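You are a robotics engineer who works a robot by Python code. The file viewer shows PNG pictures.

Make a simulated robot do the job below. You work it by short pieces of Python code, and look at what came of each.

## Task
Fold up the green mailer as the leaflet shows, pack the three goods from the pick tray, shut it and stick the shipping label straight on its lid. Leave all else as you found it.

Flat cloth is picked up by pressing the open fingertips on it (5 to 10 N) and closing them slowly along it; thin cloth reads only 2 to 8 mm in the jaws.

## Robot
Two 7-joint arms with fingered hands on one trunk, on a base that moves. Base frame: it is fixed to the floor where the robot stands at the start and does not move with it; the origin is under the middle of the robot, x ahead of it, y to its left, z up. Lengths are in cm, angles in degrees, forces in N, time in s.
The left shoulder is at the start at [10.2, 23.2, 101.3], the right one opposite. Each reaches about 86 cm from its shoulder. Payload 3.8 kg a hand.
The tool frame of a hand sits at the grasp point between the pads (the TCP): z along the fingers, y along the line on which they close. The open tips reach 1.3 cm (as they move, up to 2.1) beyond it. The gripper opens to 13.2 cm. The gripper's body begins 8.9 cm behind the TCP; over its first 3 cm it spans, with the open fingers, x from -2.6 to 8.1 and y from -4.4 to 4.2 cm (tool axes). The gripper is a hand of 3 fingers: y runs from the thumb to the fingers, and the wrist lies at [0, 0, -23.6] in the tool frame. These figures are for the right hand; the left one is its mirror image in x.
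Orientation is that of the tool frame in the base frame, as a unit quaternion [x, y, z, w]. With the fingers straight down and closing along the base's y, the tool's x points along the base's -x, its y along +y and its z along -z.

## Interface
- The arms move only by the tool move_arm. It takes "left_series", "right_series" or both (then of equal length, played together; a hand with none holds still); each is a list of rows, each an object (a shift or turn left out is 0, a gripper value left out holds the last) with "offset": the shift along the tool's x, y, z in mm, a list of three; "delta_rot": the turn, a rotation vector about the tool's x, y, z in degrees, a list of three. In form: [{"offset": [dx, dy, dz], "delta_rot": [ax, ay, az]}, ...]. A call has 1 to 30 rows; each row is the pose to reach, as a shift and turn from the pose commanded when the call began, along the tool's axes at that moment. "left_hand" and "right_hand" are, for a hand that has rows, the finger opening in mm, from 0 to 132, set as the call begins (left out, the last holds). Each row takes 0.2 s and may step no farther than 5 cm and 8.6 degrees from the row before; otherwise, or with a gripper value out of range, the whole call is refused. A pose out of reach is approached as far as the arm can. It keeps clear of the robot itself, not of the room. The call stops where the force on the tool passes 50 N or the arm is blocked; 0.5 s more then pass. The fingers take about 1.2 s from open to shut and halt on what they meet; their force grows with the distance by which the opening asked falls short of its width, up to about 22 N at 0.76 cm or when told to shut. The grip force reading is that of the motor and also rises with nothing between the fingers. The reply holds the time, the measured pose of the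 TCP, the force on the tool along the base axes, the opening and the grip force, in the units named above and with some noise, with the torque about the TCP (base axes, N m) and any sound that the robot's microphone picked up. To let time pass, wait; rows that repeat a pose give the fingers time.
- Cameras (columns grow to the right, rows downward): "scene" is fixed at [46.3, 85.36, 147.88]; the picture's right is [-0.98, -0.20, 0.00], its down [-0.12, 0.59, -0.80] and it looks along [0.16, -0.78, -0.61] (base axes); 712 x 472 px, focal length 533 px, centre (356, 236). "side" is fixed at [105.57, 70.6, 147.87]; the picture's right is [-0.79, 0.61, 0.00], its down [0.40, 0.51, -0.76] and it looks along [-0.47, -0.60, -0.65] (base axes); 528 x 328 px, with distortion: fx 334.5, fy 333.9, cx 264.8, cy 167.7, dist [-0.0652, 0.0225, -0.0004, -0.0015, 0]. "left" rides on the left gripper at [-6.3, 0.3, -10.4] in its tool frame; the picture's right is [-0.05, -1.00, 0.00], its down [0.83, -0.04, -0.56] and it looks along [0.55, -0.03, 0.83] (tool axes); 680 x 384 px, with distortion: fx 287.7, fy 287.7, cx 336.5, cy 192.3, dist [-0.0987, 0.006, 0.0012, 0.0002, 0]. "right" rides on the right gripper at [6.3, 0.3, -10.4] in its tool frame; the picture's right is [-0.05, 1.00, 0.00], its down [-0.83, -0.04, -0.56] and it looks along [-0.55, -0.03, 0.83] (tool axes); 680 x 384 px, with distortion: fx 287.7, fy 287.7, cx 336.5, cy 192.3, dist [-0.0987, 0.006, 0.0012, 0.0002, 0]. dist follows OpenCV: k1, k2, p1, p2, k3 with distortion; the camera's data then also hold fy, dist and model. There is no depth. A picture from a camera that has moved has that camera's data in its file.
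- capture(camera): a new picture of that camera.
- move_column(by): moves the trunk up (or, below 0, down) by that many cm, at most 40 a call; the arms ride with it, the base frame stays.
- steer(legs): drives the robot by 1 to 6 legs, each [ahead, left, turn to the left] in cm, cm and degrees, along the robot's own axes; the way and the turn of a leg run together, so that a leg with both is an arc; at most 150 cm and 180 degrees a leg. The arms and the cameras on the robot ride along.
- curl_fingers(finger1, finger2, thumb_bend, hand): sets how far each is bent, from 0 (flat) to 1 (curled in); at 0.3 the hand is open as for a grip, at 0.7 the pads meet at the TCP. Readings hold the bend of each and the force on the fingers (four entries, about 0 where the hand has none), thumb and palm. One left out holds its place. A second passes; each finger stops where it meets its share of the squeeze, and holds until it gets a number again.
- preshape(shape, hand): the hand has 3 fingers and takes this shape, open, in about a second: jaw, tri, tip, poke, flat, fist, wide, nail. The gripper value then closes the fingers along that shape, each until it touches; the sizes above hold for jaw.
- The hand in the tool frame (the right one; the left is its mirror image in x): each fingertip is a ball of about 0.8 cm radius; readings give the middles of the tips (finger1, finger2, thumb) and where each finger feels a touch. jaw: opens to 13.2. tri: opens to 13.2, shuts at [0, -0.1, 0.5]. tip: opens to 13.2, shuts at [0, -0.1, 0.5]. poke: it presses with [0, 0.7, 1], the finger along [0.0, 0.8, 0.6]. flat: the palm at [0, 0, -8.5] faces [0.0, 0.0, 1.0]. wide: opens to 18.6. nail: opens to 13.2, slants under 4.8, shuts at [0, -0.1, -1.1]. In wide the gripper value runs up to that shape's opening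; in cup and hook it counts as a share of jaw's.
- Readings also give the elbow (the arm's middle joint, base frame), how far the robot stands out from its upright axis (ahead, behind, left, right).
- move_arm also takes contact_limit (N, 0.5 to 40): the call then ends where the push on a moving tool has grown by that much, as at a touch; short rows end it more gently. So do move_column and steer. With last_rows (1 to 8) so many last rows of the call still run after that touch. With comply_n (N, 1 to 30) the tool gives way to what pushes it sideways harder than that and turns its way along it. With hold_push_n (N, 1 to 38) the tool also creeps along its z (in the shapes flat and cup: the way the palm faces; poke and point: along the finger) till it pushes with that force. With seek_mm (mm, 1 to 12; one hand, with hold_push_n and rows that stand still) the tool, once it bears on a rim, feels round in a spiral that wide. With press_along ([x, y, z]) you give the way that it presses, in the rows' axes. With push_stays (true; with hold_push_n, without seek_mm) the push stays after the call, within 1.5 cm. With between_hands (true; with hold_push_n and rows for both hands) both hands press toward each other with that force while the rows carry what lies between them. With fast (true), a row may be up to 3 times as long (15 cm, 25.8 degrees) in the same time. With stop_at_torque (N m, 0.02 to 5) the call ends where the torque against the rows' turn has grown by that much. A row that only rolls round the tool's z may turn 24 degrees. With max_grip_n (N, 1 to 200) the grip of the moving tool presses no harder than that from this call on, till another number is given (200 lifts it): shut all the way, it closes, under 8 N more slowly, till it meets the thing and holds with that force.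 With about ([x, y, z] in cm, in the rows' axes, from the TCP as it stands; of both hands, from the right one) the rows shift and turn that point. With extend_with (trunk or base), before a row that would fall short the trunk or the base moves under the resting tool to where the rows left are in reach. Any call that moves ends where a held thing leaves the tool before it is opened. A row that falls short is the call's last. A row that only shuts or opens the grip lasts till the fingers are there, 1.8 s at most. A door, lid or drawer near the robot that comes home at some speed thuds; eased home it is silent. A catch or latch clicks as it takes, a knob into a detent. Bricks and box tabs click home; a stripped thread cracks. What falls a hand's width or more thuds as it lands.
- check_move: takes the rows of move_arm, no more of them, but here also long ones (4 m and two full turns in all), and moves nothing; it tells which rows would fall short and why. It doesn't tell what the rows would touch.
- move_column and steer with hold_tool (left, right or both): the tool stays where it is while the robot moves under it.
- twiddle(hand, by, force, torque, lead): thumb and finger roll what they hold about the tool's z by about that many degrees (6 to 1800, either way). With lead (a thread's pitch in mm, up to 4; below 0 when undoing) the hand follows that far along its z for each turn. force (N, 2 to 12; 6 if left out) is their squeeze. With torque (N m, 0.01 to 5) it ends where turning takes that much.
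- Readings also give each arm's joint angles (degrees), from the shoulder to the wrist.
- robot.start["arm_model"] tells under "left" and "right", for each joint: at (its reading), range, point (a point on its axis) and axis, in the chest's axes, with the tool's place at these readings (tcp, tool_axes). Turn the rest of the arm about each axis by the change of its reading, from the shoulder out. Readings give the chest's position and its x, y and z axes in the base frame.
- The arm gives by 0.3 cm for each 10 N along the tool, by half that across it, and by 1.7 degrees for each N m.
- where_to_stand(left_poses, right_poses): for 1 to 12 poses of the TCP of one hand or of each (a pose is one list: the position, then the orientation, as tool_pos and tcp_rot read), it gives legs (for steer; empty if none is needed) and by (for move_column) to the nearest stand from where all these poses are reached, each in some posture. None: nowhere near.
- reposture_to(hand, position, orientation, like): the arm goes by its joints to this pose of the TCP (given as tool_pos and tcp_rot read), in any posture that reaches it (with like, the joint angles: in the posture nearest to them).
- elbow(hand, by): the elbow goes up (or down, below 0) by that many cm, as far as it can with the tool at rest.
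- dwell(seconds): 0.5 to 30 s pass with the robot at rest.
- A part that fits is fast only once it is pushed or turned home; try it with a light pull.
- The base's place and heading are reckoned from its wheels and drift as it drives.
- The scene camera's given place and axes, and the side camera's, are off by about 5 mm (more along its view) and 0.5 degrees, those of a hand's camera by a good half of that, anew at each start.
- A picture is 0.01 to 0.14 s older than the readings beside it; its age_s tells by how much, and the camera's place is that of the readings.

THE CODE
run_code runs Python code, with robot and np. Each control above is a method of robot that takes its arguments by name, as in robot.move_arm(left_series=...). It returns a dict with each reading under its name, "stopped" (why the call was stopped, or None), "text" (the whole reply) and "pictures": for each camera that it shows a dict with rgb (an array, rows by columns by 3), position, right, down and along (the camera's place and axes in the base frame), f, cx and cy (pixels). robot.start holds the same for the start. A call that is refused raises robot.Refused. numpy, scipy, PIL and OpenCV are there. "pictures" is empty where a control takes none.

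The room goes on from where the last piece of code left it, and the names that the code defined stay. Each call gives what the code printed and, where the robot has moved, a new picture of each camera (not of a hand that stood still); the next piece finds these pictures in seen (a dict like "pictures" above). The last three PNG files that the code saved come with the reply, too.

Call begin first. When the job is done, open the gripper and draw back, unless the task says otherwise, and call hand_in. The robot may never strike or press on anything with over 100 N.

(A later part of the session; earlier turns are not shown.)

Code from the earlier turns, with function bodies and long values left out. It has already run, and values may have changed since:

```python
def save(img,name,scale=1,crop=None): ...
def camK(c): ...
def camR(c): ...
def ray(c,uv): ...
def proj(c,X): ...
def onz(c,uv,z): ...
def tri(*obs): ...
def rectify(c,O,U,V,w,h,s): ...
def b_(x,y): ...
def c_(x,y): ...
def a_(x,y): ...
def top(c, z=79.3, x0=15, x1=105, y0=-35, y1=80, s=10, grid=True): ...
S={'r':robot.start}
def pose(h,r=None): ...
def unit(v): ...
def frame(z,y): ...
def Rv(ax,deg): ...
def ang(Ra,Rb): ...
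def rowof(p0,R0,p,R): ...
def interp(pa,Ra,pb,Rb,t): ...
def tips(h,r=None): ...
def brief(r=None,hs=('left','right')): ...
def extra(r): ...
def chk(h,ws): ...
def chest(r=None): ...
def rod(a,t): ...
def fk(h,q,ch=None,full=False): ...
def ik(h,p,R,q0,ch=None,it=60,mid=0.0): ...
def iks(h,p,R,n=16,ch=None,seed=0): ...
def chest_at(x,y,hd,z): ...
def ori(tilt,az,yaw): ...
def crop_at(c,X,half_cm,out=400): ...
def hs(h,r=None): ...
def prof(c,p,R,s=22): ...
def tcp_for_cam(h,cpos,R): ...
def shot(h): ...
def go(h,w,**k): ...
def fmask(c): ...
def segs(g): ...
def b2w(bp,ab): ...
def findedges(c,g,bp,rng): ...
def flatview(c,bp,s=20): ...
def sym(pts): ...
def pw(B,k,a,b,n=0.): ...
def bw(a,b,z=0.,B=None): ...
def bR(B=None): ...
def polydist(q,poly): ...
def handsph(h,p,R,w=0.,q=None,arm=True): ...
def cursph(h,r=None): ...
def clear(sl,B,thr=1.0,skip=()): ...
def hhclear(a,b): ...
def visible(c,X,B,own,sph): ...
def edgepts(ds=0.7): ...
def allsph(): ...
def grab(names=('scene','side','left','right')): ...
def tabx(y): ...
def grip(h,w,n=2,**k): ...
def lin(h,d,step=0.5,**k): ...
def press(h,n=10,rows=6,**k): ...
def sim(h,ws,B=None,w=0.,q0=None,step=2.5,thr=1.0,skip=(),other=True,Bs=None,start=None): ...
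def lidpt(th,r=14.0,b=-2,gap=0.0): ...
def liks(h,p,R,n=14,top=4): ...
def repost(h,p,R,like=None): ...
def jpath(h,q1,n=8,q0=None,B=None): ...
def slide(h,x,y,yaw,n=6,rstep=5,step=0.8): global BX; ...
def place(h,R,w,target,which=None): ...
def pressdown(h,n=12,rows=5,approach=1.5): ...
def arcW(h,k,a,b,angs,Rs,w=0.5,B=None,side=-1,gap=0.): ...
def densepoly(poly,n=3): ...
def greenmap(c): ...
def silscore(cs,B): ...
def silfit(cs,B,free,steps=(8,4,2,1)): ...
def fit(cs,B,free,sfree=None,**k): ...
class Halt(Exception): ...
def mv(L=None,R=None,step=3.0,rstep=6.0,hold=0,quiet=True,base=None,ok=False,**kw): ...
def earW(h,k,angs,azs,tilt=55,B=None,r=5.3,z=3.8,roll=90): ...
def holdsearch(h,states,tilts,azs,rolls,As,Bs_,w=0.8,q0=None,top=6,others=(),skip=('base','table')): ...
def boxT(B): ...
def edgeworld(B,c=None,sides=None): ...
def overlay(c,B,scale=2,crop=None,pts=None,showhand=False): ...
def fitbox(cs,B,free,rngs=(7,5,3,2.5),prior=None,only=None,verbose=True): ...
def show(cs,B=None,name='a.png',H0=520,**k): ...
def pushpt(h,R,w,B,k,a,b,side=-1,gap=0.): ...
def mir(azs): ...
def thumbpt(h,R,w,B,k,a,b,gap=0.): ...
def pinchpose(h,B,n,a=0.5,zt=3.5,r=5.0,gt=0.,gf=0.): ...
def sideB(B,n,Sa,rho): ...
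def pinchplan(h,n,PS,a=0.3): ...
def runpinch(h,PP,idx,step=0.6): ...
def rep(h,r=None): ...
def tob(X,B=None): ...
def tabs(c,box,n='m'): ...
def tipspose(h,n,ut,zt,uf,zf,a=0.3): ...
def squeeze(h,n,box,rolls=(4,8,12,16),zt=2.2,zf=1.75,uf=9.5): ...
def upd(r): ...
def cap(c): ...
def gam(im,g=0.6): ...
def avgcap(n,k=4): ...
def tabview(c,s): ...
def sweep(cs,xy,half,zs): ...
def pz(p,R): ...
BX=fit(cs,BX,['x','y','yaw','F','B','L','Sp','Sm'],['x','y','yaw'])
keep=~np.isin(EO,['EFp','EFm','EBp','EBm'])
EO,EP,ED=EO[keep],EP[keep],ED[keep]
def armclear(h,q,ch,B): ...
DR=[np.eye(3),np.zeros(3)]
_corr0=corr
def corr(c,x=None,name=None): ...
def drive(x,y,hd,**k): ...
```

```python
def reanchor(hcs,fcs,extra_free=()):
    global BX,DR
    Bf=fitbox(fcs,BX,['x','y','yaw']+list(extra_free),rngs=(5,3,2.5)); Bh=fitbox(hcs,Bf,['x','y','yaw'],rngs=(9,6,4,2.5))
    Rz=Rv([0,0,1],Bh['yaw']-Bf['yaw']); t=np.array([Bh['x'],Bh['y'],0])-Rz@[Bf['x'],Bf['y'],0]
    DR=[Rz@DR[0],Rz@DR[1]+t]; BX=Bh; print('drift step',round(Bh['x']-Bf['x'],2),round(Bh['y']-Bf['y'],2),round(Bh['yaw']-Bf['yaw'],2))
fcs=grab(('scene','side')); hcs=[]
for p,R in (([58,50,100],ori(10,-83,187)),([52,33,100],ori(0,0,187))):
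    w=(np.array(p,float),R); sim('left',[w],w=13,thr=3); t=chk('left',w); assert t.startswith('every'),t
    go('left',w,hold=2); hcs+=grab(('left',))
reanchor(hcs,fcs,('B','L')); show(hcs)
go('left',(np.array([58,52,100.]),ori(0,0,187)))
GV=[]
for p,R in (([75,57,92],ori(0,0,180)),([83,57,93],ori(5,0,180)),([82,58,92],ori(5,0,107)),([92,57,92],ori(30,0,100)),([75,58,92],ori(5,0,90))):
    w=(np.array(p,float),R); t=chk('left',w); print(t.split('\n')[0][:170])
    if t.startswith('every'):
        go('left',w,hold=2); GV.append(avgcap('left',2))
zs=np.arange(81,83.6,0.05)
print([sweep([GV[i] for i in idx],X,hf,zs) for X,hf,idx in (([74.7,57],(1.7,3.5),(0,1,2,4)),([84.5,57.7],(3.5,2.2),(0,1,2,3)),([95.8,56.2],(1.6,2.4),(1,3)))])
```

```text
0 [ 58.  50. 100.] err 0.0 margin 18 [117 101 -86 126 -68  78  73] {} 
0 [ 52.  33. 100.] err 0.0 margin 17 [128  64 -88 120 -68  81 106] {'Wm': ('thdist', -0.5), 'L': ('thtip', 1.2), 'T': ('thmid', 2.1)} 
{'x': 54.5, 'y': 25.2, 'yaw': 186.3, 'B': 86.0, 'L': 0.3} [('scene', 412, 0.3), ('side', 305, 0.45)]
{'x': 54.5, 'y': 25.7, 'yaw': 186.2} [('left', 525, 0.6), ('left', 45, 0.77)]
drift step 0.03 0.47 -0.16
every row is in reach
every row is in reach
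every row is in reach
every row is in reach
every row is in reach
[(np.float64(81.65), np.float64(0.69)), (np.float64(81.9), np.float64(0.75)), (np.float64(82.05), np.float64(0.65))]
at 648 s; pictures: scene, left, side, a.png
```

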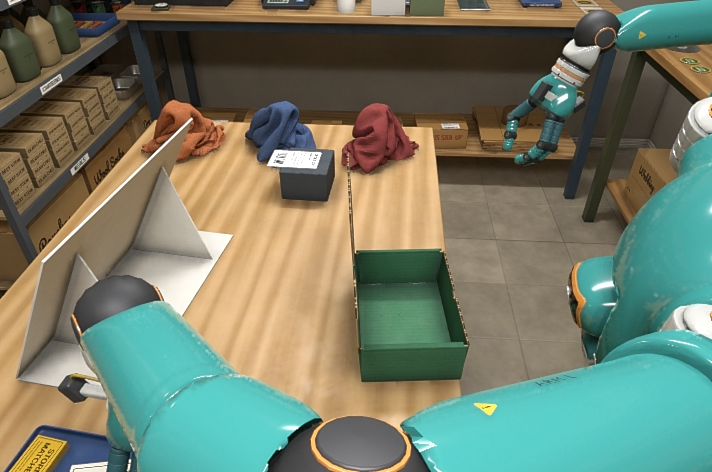

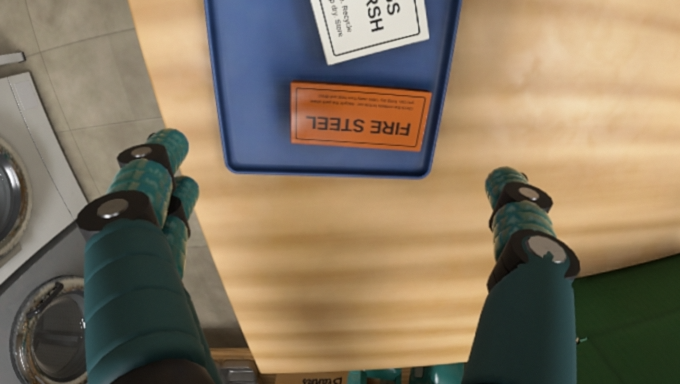

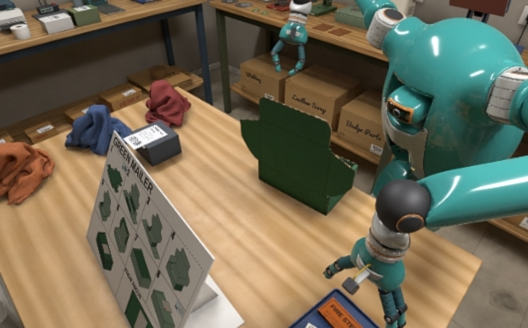

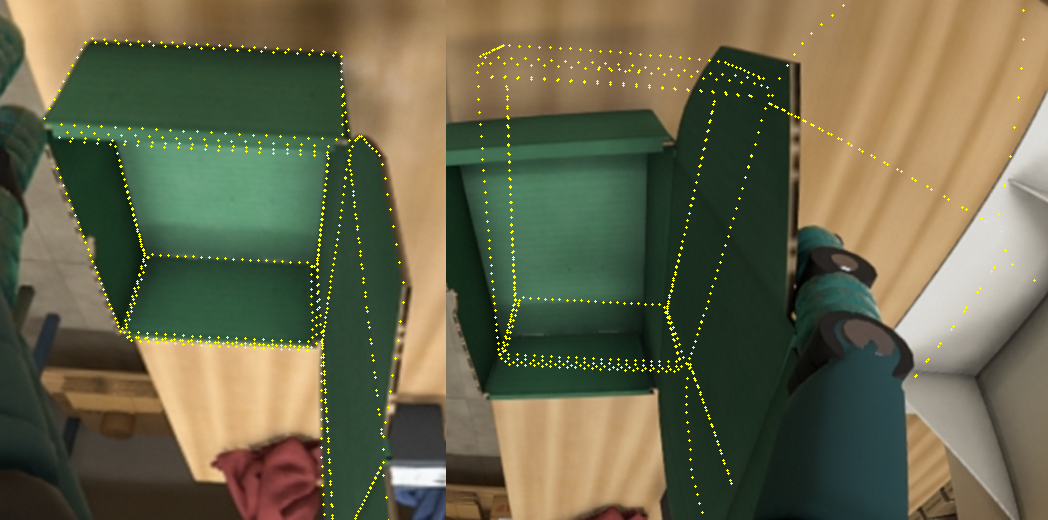

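```python
cs=grab(('scene','side')); BX=fit(cs,dict(BX,x=51.5,y=21.5,yaw=193),['x','y','yaw','B','L','T','Wp','Wm','F'],['x','y','yaw','B']); show(cs,name='b.png')
def minclear(h,ws,w,B=None,skip=(),step=1.5):
    q=np.array(S['r'][h+'_joint angles'],float); cur=pose(h); worst=('', '',99); oh=cursph('left' if h=='right' else 'right')
    for wp in ws:
        k=max(1,int(np.ceil(max(np.linalg.norm(wp[0]-cur[0])/step,ang(cur[1],wp[1])/6))))
        for j in range(k):
            p,R=interp(*cur,*wp,(j+1)/k); q,e,m=ik(h,p,R,q,it=12,mid=0.5); sl=handsph(h,p,R,w,q)
            for c in clear(sl,B or BX,5,skip)+[hhclear(sl,oh)]:
                if c[2]<worst[2]: worst=c
        cur=wp
    return worst
def safe(h,ws,w=None,need=0.8,B=None,skip=(),**k):
    ws=ws if isinstance(ws,list) else [ws]; ww=max(S['r'][h+'_width'],w or 0) if w is None or k.get('both',True) else w; k.pop('both',None)
    c=minclear(h,ws,ww,B,skip); t=chk(h,ws)
    if c[2]<need or not t.startswith('every'): raise Halt(f'{c} {t[:300]}')
    if w is not None: k[h+'_hand']=w*10
    return go(h,ws,**k)
save(np.hstack([top(GV[4],81.8,68,94,48,70,26),top(GV[1],81.8,74,100,48,70,26)]),'a.png')
save(top(GV[3],81.8,86,102,48,70,30),'c.png')
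```

```text
sil {'x': 51.3, 'y': 21.1, 'yaw': 193.7, 'B': 86.0}
{'x': 51.7, 'y': 21.2, 'yaw': 193.1, 'B': 88.4, 'L': -1.0, 'T': -1.8, 'Wp': 2.2, 'Wm': -2.8, 'F': 88.2} [('scene', 307, 0.21), ('side', 284, 0.25)]
at 648 s; pictures: b.png, a.png, c.png
```

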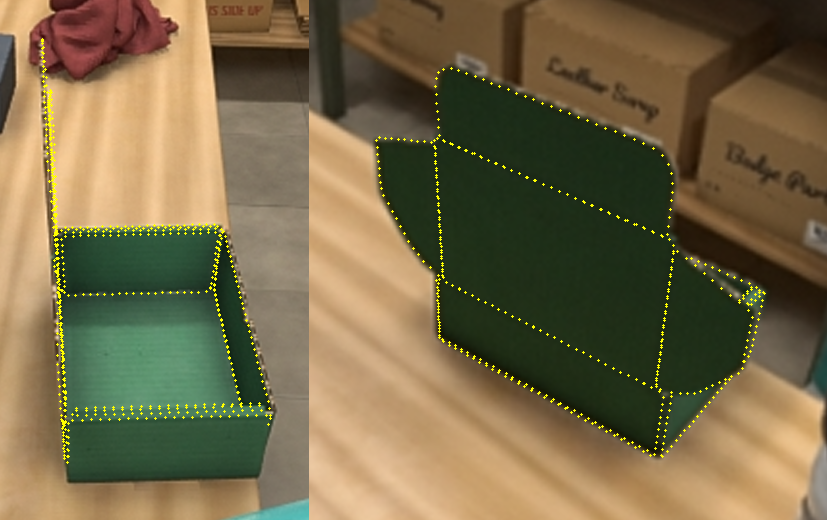

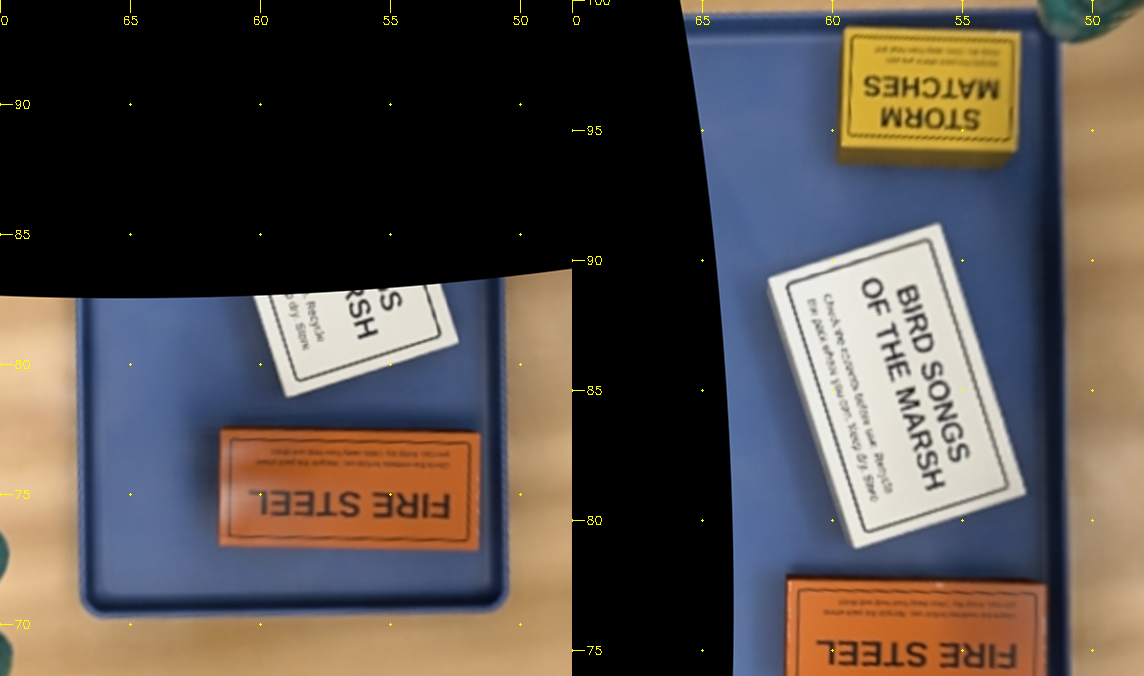

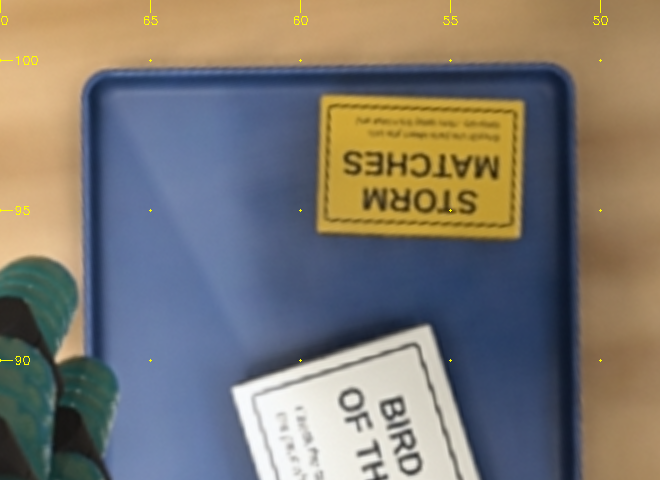

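```python
BX.update(T=0.,Wp=0.,Wm=0.,B=87.5,L=0.)
Rg=ori(0,0,107.9); pg=np.array([85.17,57.48,81.9])
safe('left',(pg+[0,0,6],Rg),w=8.6,hold=2)
r=go('left',(pg+[0,0,0.0],Rg),step=0.8,contact_limit=4); rep('left'); print(tips('left'))
c=grab(('left',))[0]; save(c['rgb'],'b.png',1.3)
```

```text
w 8.5 F [-0.4, -0.4, 0.3] ff [0.0, 0.0, 0.0, 0.0, 0.1, 0.1] p [85.24, 57.24, 81.99] {} None
[[84.79 62.42 81.54]
 [82.47 61.71 81.47]
 [86.84 52.28 81.64]]
at 652 s; pictures: scene, left, side, b.png
```

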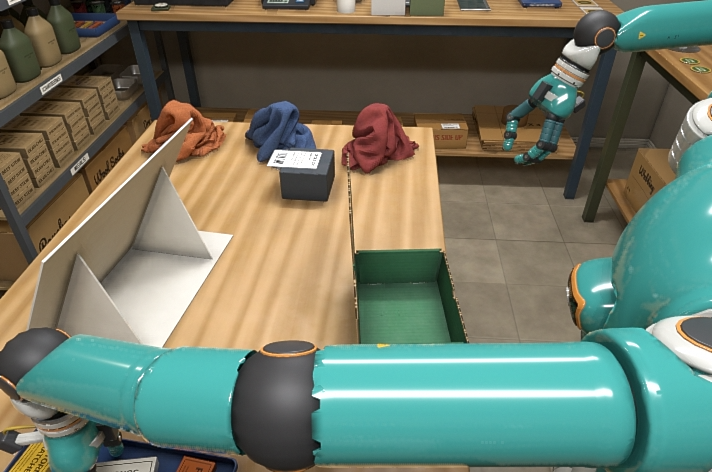

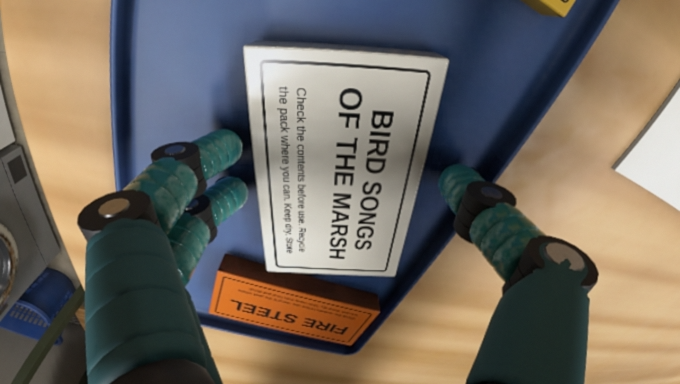

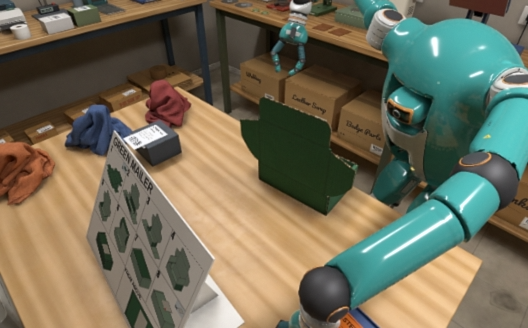

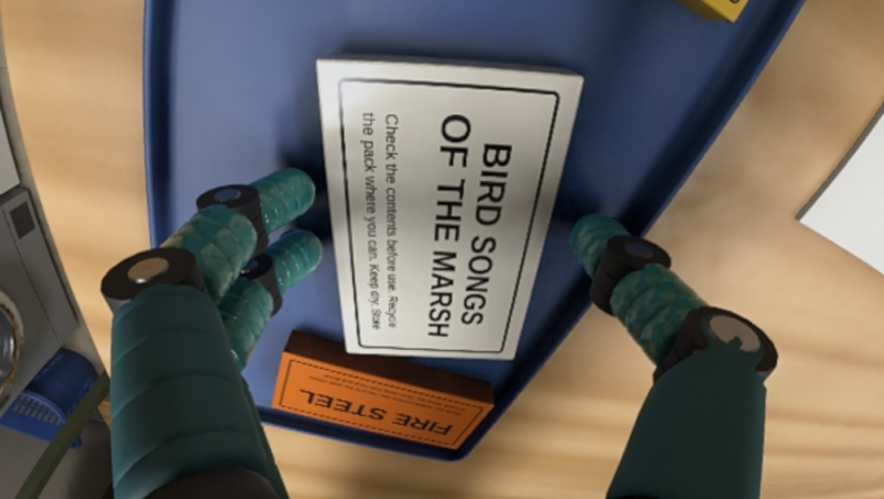

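```python
r=go('left',(pg+[0,0.15,-0.35],Rg),step=0.2,contact_limit=3); print(tips('left')[:,2])
grip('left',40,max_grip_n=14); rep('left'); PICKZ=pose('left')[0][2]
p,R=pose('left'); go('left',(p+[0,0,5],R),step=0.8,hold=3); rep('left')
```

```text
note: {'stopped in row 3 (left hand)': "the force on the tool changed by as much as was asked; the commanded pose now lies on the row's line, as far along as the tool got"}
t 653.4 stopped: stopped in row 3 (left hand): the force on the tool changed by as much as was asked; the commanded pose now lies on the row's line, as far along as the tool got {}
  left [85.35 57.57 81.83] z [-0.  0. -1.] y [-0.31  0.95  0.  ] F [0.4, -0.6, 0.8] w 8.61 g 0.1 ff [0.0, 0.1, 0.0, 0.0, 0.0, 0.0]
[81.34 81.33 81.46]
w 6.34 F [0.0, 0.8, 2.8] ff [8.3, 8.2, 0.0, 0.0, 13.3, 0.0] p [85.35, 57.54, 81.83] {'left_mean force': [-0.29, 0.83, 2.2], 'right_mean force': [0.04, -0.06, -0.16]} None
w 6.36 F [-0.3, 0.0, -0.9] ff [6.7, 7.3, 0.0, 0.0, 14.0, 0.1] p [85.32, 57.56, 86.8] {'left_mean force': [-0.28, 0.17, -0.74], 'right_mean force': [0.02, 0.17, 0.32]} None
at 657 s; pictures: scene, left, side
```

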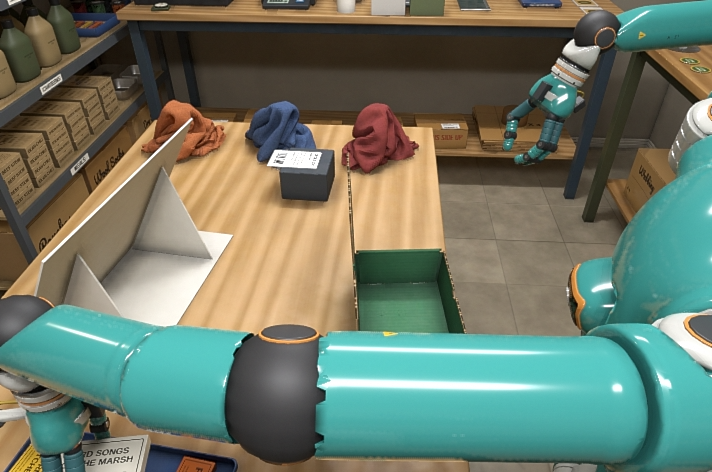

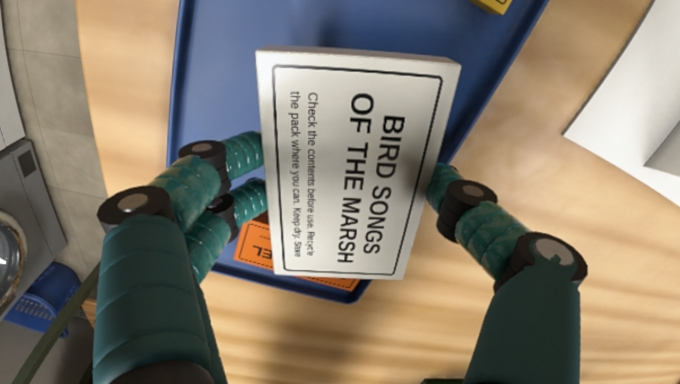

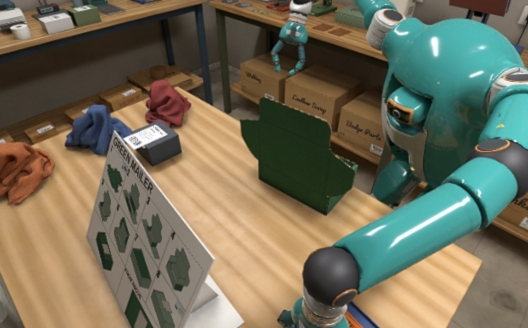

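```python
import inspect
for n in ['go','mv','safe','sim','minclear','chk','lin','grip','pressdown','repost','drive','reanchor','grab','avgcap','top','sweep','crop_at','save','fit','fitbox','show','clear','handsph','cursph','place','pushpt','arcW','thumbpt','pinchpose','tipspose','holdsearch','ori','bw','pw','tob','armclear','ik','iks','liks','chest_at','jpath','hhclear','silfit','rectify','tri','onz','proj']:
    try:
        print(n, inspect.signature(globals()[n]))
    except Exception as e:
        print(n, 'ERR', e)
brief()
print(BX)
cs=grab(['scene','side','left','right'])
print(type(cs), cs.keys() if hasattr(cs,'keys') else len(cs))
```

```text
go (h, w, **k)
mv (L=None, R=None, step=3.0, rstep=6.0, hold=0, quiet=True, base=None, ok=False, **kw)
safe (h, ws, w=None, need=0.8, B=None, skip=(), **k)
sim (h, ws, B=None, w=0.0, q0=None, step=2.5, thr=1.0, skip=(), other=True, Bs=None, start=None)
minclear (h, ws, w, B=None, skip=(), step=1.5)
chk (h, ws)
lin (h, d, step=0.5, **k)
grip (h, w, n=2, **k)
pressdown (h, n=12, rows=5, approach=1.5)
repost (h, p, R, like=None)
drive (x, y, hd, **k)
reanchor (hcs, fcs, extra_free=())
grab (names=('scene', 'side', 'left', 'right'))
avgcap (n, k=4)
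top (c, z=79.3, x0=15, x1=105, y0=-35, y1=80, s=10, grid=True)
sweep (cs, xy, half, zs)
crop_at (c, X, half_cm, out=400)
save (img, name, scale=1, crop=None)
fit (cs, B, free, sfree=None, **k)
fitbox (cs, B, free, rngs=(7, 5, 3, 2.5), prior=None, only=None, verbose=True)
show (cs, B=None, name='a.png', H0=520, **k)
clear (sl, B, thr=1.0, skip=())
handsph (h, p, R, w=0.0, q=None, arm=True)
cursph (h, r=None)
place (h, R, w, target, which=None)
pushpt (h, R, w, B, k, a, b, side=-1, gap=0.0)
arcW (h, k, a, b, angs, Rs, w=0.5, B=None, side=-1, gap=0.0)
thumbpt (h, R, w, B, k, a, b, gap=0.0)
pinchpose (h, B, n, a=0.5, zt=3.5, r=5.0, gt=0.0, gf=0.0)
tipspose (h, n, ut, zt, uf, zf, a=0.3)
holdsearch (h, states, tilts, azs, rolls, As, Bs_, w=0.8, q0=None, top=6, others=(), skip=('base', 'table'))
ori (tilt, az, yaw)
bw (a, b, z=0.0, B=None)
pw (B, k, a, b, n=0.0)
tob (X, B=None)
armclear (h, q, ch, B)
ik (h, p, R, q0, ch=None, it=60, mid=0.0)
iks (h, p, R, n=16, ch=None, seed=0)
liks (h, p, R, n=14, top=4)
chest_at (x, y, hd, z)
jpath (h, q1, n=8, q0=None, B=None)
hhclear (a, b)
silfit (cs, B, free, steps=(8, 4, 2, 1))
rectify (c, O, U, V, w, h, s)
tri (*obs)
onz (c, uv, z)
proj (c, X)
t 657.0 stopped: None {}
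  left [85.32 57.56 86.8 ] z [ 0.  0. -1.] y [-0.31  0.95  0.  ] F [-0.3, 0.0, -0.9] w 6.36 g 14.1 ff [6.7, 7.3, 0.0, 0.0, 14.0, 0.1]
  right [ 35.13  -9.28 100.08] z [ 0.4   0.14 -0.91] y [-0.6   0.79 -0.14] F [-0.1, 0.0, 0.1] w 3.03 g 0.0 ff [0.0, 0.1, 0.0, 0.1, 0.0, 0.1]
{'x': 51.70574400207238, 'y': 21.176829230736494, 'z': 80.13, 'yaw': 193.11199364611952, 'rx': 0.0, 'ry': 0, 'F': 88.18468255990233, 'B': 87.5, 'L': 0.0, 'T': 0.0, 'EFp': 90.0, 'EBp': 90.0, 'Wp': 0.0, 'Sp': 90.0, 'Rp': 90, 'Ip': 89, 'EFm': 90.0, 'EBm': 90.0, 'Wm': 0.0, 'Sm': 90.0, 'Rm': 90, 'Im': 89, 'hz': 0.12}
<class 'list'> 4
at 657 s; pictures: none, as the robot has not moved
```

```python
show(cs,BX,'a.png')
```

```text
at 657 s; pictures: a.png
```

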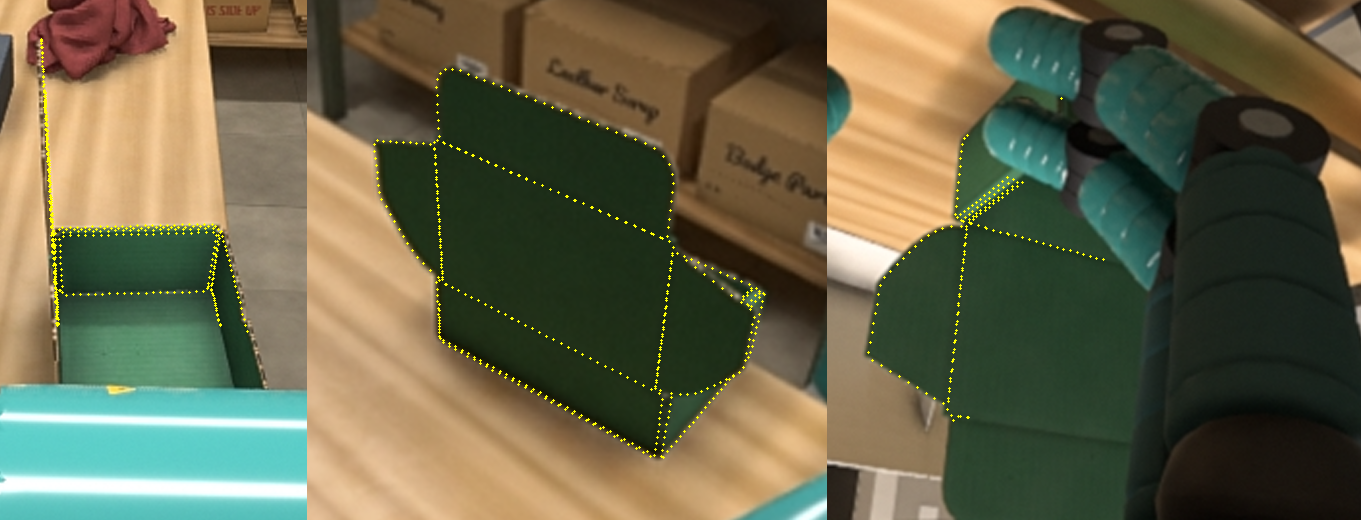

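```python
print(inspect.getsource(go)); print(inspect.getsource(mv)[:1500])
save(np.vstack([np.hstack([cs[0]['rgb'],np.pad(cs[1]['rgb'],((0,472-328),(0,680-528),(0,0)))]),np.pad(np.hstack([cs[2]['rgb'],cs[3]['rgb']]),((0,0),(0,32),(0,0)))]),'b.png')
p,R=pose('left')
Rb=ori(0,0,193.1)
ws=[(np.array([85.3,57.6,94]),R),(np.array([66,56,97]),ori(0,0,140)),(np.array([50,50,98]),ori(0,0,175)),(bw(3.5,-14,17),Rb),(bw(3,2.7,15),Rb),(bw(0,2.7,10),Rb),(bw(-0.2,2.7,1.8),Rb)]
sim('left',ws,w=6.4,thr=3)
print(chk('left',ws))
```

```text
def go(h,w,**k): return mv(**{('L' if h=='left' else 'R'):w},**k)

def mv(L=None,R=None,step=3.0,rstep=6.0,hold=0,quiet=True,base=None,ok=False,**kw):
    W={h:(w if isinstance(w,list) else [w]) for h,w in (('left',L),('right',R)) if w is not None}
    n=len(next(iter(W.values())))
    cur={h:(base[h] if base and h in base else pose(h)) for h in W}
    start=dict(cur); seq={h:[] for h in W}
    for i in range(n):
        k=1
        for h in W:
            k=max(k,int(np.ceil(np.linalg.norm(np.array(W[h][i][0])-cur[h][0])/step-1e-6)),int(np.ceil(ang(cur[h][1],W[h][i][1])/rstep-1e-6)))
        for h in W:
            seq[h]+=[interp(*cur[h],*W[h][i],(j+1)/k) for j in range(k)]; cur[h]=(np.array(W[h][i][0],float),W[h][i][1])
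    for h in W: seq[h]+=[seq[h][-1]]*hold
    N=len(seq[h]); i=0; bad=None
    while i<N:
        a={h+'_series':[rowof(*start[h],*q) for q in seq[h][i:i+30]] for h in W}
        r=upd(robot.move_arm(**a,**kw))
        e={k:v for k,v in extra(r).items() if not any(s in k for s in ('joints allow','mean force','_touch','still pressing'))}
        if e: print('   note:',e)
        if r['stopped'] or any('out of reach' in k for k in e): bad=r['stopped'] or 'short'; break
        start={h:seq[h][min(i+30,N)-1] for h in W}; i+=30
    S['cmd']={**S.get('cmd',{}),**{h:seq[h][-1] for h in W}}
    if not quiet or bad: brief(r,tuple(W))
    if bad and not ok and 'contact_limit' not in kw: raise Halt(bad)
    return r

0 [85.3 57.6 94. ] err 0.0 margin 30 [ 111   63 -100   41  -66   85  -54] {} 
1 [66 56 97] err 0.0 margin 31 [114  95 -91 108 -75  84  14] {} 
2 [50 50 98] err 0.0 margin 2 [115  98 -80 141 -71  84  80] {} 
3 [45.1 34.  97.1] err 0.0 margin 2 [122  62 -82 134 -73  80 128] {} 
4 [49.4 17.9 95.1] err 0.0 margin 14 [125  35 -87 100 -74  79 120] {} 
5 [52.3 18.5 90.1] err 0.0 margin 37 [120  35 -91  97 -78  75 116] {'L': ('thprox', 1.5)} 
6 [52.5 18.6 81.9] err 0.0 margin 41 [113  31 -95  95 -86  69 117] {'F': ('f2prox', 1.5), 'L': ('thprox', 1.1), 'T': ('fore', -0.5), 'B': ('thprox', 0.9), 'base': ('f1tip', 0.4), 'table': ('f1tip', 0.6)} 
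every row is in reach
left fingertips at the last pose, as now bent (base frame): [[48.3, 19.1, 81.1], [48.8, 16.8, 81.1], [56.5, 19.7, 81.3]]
at 657 s; pictures: scene, side, b.png
```

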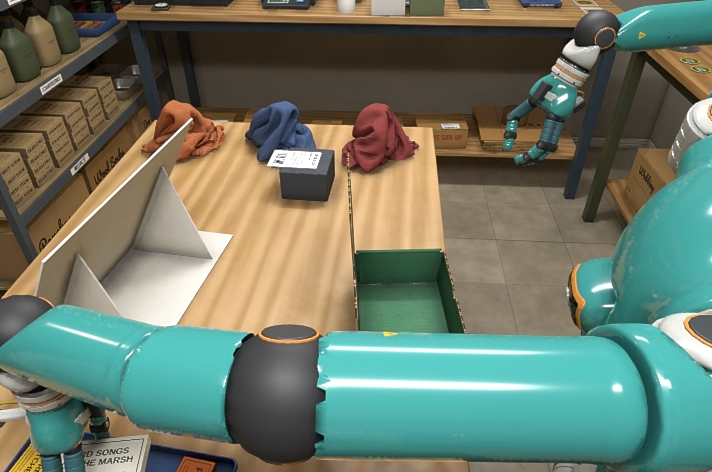

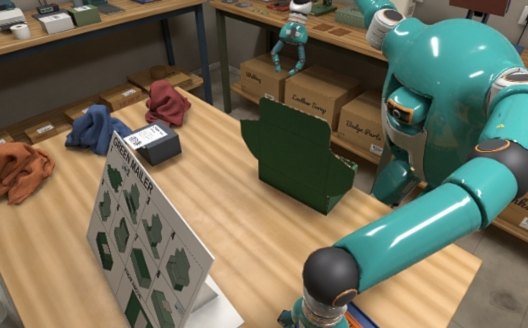

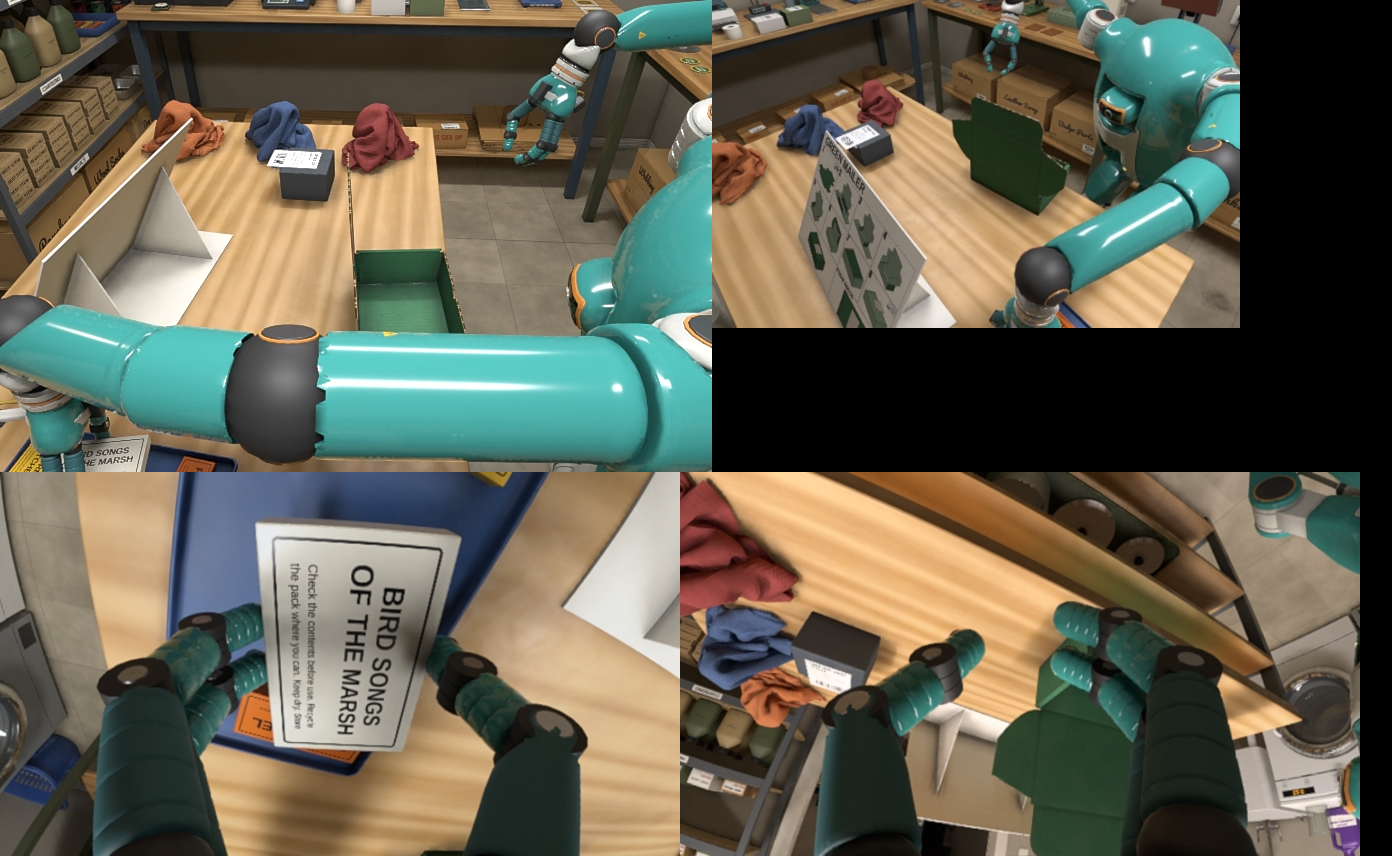

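```python
ws=[(np.array([85.3,57.6,94]),R),(np.array([66,56,100]),ori(0,0,140)),(np.array([53,49,102]),ori(0,0,180)),(bw(3.5,-15,21),Rb),(bw(3,2.0,17),Rb),(bw(1.5,2.5,12),Rb)]
sim('left',ws,w=6.4,thr=4)
r=safe('left',ws,need=1.5,step=2.0,rstep=5)
brief()
print(S['r']['left_elbow'] if 'left_elbow' in S['r'] else [k for k in S['r']])
cs=grab(['scene','side','left']); show(cs,BX,'a.png')
sim('left',[(bw(0,2.7,10),Rb),(bw(0,2.7,1.8),Rb)],w=6.4,thr=3)
```

```text
0 [85.3 57.6 94. ] err 0.0 margin 30 [ 111   63 -100   41  -66   85  -54] {} 
1 [ 66  56 100] err 0.0 margin 26 [117  95 -89 107 -73  88  13] {} 
2 [ 53  49 102] err 0.0 margin 11 [121  95 -80 132 -66  89  81] {} 
3 [ 44.9  35.  101.1] err 0.0 margin 8 [128  65 -80 134 -65  82 125] {'Wm': ('thtip', 3.5)} 
4 [49.2 18.5 97.1] err 0.0 margin 14 [128  37 -87 101 -71  79 119] {} 
5 [50.8 18.4 92.1] err 0.0 margin 37 [123  35 -91  99 -76  75 118] {'L': ('thprox', 3.1), 'F': ('f2tip', 3.8)} 
t 666.6 stopped: None {}
  left [50.53 18.66 91.81] z [ 0. -0. -1.] y [-0.98 -0.22 -0.  ] F [-0.1, -0.8, -0.9] w 6.32 g 14.4 ff [6.8, 7.0, 0.0, 0.0, 13.8, 0.0]
  right [ 35.14  -9.28 100.08] z [ 0.4   0.14 -0.91] y [-0.6   0.79 -0.14] F [0.1, -0.9, 0.3] w 3.03 g 0.1 ff [0.1, 0.1, 0.0, 0.1, 0.0, 0.1]
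[52.87, 45.38, 128.58]
0 [52.3 18.5 90.1] err 0.0 margin 38 [ 131   33 -106   97  -67   63  112] {'L': ('thprox', 1.5)} 
1 [52.3 18.5 81.9] err 0.0 margin 41 [ 120   30 -104   95  -79   61  116] {'F': ('f2prox', 1.3), 'L': ('thprox', 1.2), 'B': ('thprox', 1.1), 'base': ('f1tip', 0.4), 'T': ('fore', 0.9), 'table': ('f1tip', 0.6)}
at 667 s; pictures: scene, left, side, a.png
```

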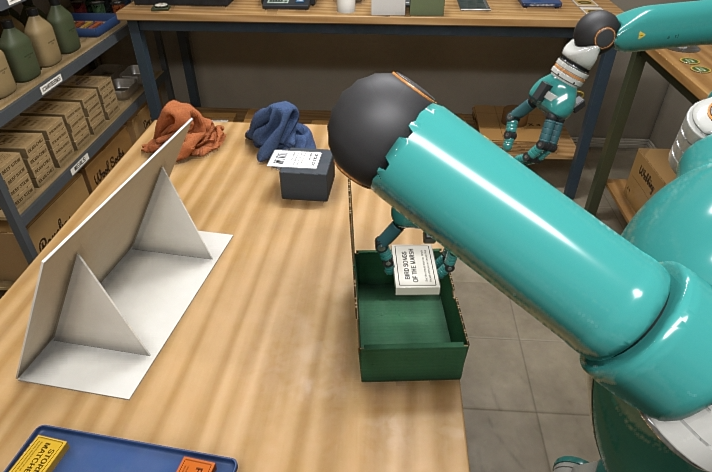

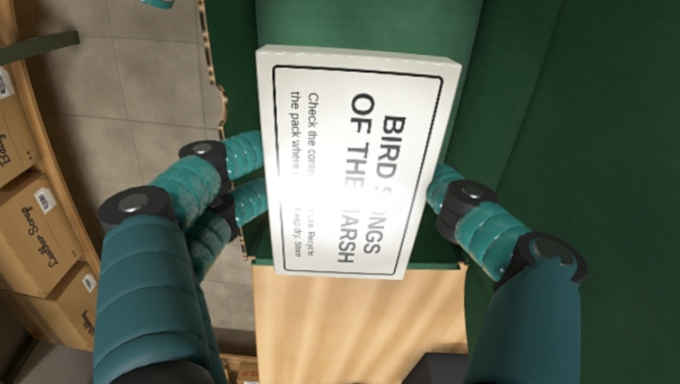

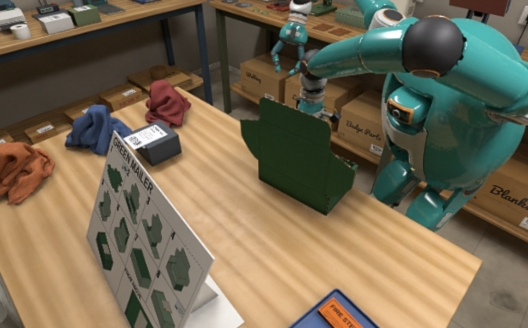

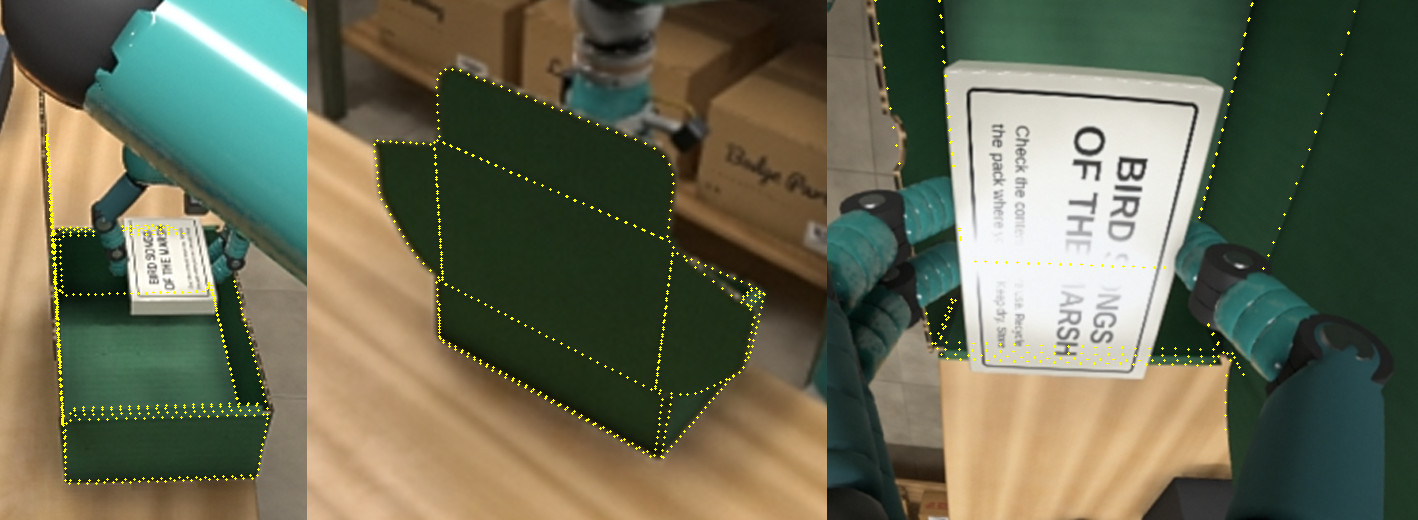

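```python
c=cs[2]; p,R=pose('left')
P=np.array([onz(c,uv,p[2]-0.05) for uv in [(256,53),(462,63),(403,280),(272,274)]])
print(np.round([tob(x) for x in P],2), np.round(tob(p),2))
r=safe('left',[(bw(0,2.5,9.5),Rb)],need=0.8,step=1.0)
r=safe('left',[(bw(0,2.5,3.2),Rb)],need=0.5,step=0.8,contact_limit=3)
brief(hs=('left',)) if False else brief()
print(np.round(tob(pose('left')[0]),2))
```

```text
[[ 4.71 -2.89 11.63]
 [-2.29 -2.92 11.63]
 [-2.16  8.34 11.63]
 [ 5.06  8.14 11.63]] [ 1.72  2.18 11.68]
t 670.7 stopped: None {}
  left [52.21 18.71 83.29] z [-0. -0. -1.] y [-0.97 -0.23  0.  ] F [0.1, -0.3, -0.6] w 6.32 g 14.7 ff [6.6, 7.1, 0.0, 0.0, 13.8, 0.1]
  right [ 35.12  -9.29 100.08] z [ 0.4   0.14 -0.91] y [-0.6   0.79 -0.14] F [-0.1, 0.2, -0.2] w 3.03 g 0.0 ff [0.0, 0.1, 0.0, 0.1, 0.0, 0.1]
[0.07 2.52 3.16]
at 671 s; pictures: scene, left, side
```

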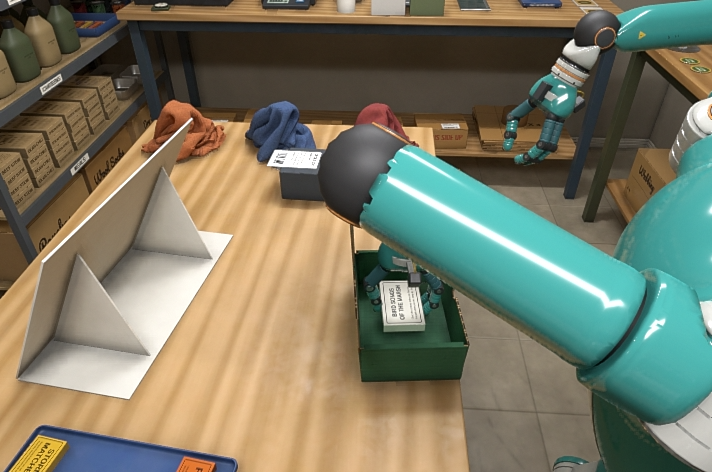

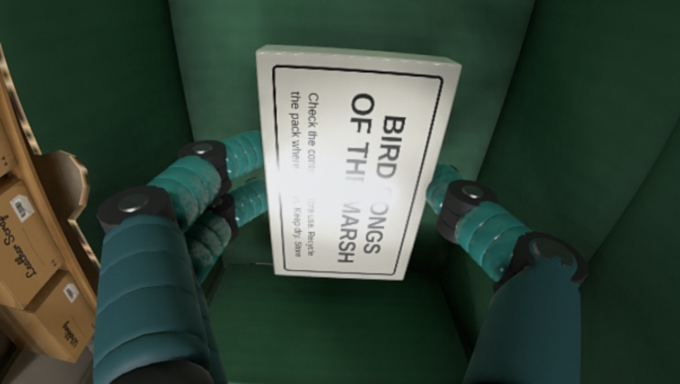

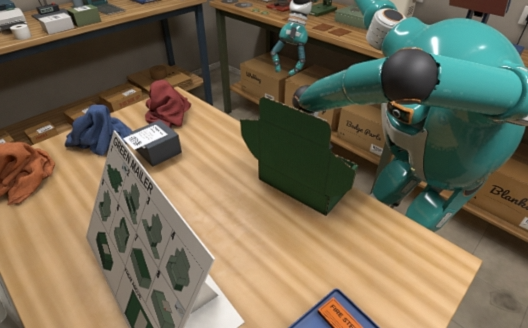

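```python
r=go('left',[(bw(0,2.2,2.4),Rb)],step=0.4,contact_limit=3)
r=go('left',[(bw(0,2.2,1.2),Rb)],step=0.15,contact_limit=2)
print(np.round(tob(pose('left')[0]),2), tips('left'))
brief()
r=grip('left',74,n=4)
brief()
print(np.round([tob(t) for t in tips('left')],2))
```

```text
note: {'stopped in row 8 (left hand)': "the force on the tool changed by as much as was asked; the commanded pose now lies on the row's line, as far along as the tool got"}
t 673.8 stopped: stopped in row 8 (left hand): the force on the tool changed by as much as was asked; the commanded pose now lies on the row's line, as far along as the tool got {}
  left [52.2  19.06 81.73] z [-0.01  0.   -1.  ] y [-0.97 -0.23  0.01] F [-0.2, -0.4, 0.0] w 6.32 g 14.1 ff [7.0, 8.0, 0.1, 0.0, 14.3, 0.0]
[-0.    2.17  1.6 ] [[48.37 19.33 81.27]
 [48.79 17.08 81.28]
 [56.44 20.05 81.26]]
t 673.8 stopped: stopped in row 8 (left hand): the force on the tool changed by as much as was asked; the commanded pose now lies on the row's line, as far along as the tool got {}
  left [52.2  19.06 81.73] z [-0.01  0.   -1.  ] y [-0.97 -0.23  0.01] F [-0.2, -0.4, 0.0] w 6.32 g 14.1 ff [7.0, 8.0, 0.1, 0.0, 14.3, 0.0]
  right [ 35.12  -9.27 100.07] z [ 0.4   0.14 -0.91] y [-0.6   0.79 -0.14] F [-0.3, 0.3, 0.3] w 3.03 g 0.1 ff [0.0, 0.0, 0.0, 0.1, 0.1, 0.1]
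t 675.4 stopped: None {}
  left [52.22 19.06 81.75] z [ 0.    0.01 -1.  ] y [-0.97 -0.23 -0.01] F [1.4, -0.7, 0.6] w 7.31 g 0.0 ff [0.5, 0.3, 0.0, 0.0, 0.1, 0.1]
  right [ 35.12  -9.28 100.08] z [ 0.4   0.14 -0.91] y [-0.6   0.79 -0.14] F [-1.0, 0.1, 0.7] w 3.03 g 0.1 ff [0.0, 0.0, 0.0, 0.0, 0.0, 0.0]
[[ 4.27  0.94  1.13]
 [ 4.37  3.4   1.13]
 [-4.73  2.22  1.28]]
at 675 s; pictures: scene, left, side
```

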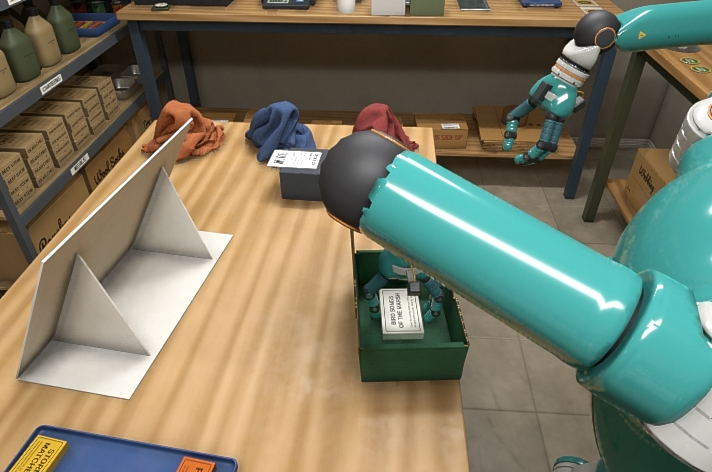

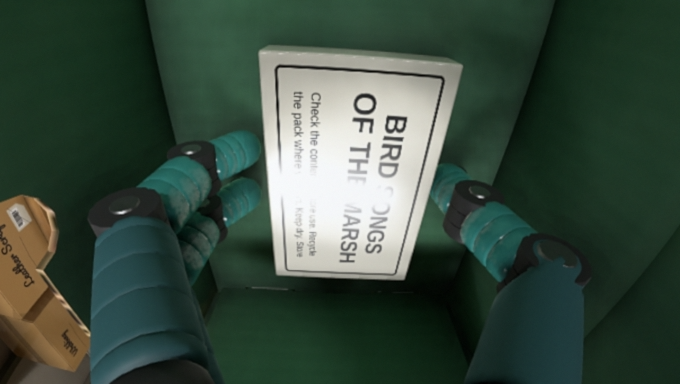

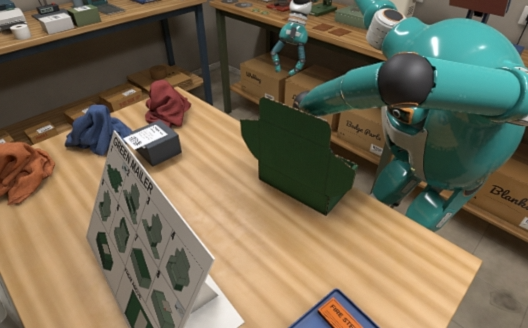

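```python
r=go('left',[(bw(-0.1,2.2,4),Rb)],step=0.5,contact_limit=4); print(S['r']['left_finger forces'])
r=go('left',[(bw(-0.1,2.2,9.5),Rb)],step=1.0)
r=safe('left',[(bw(2,2.2,13),Rb)],w=6.0,step=1.5)
c1=grab(['left'])[0]
R180=ori(0,0,180)
ws=[(bw(3,2.0,17),Rb),(bw(3.5,-15,21),Rb),(np.array([53,49,102]),R180),(np.array([66,56,98]),R180),(np.array([75.2,56.6,89]),R180)]
sim('left',ws,w=6.0,thr=3)
r=safe('left',ws,need=1.5,step=3.0)
brief()
cs=grab(['scene','side','left']); 
save(np.hstack([c1['rgb'],cs[2]['rgb']]),'a.png')
save(top(cs[2],81.7,68,84,48,66,40),'b.png')
```

```text
[0.0, 0.0, 0.1, 0.0, 0.1, 0.1]
0 [49.2 18.5 97.1] err 0.0 margin 33 [136  36 -98 100 -63  70 115] {} 
1 [ 44.9  35.  101.1] err 0.0 margin 10 [134  66 -87 133 -64  78 123] {} 
2 [ 53  49 102] err 0.0 margin 9 [121  95 -81 132 -67  89  80] {} 
3 [66 56 98] err 0.0 margin 15 [109  95 -83 107 -75  87  54] {} 
4 [75.2 56.6 89. ] err 0.0 margin 29 [ 99  81 -86  84 -79  78  41] {} 
t 685.0 stopped: None {}
  left [74.91 56.65 88.75] z [-0.01 -0.   -1.  ] y [-1.   -0.01  0.01] F [0.6, 0.1, 0.4] w 5.91 g 0.0 ff [0.0, 0.0, 0.0, 0.1, 0.0, 0.1]
  right [ 35.13  -9.28 100.1 ] z [ 0.4   0.14 -0.9 ] y [-0.6   0.79 -0.14] F [-0.8, 0.2, 0.5] w 3.03 g 0.2 ff [0.0, 0.0, 0.0, 0.1, 0.1, 0.0]
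at 685 s; pictures: scene, left, side, a.png, b.png
```

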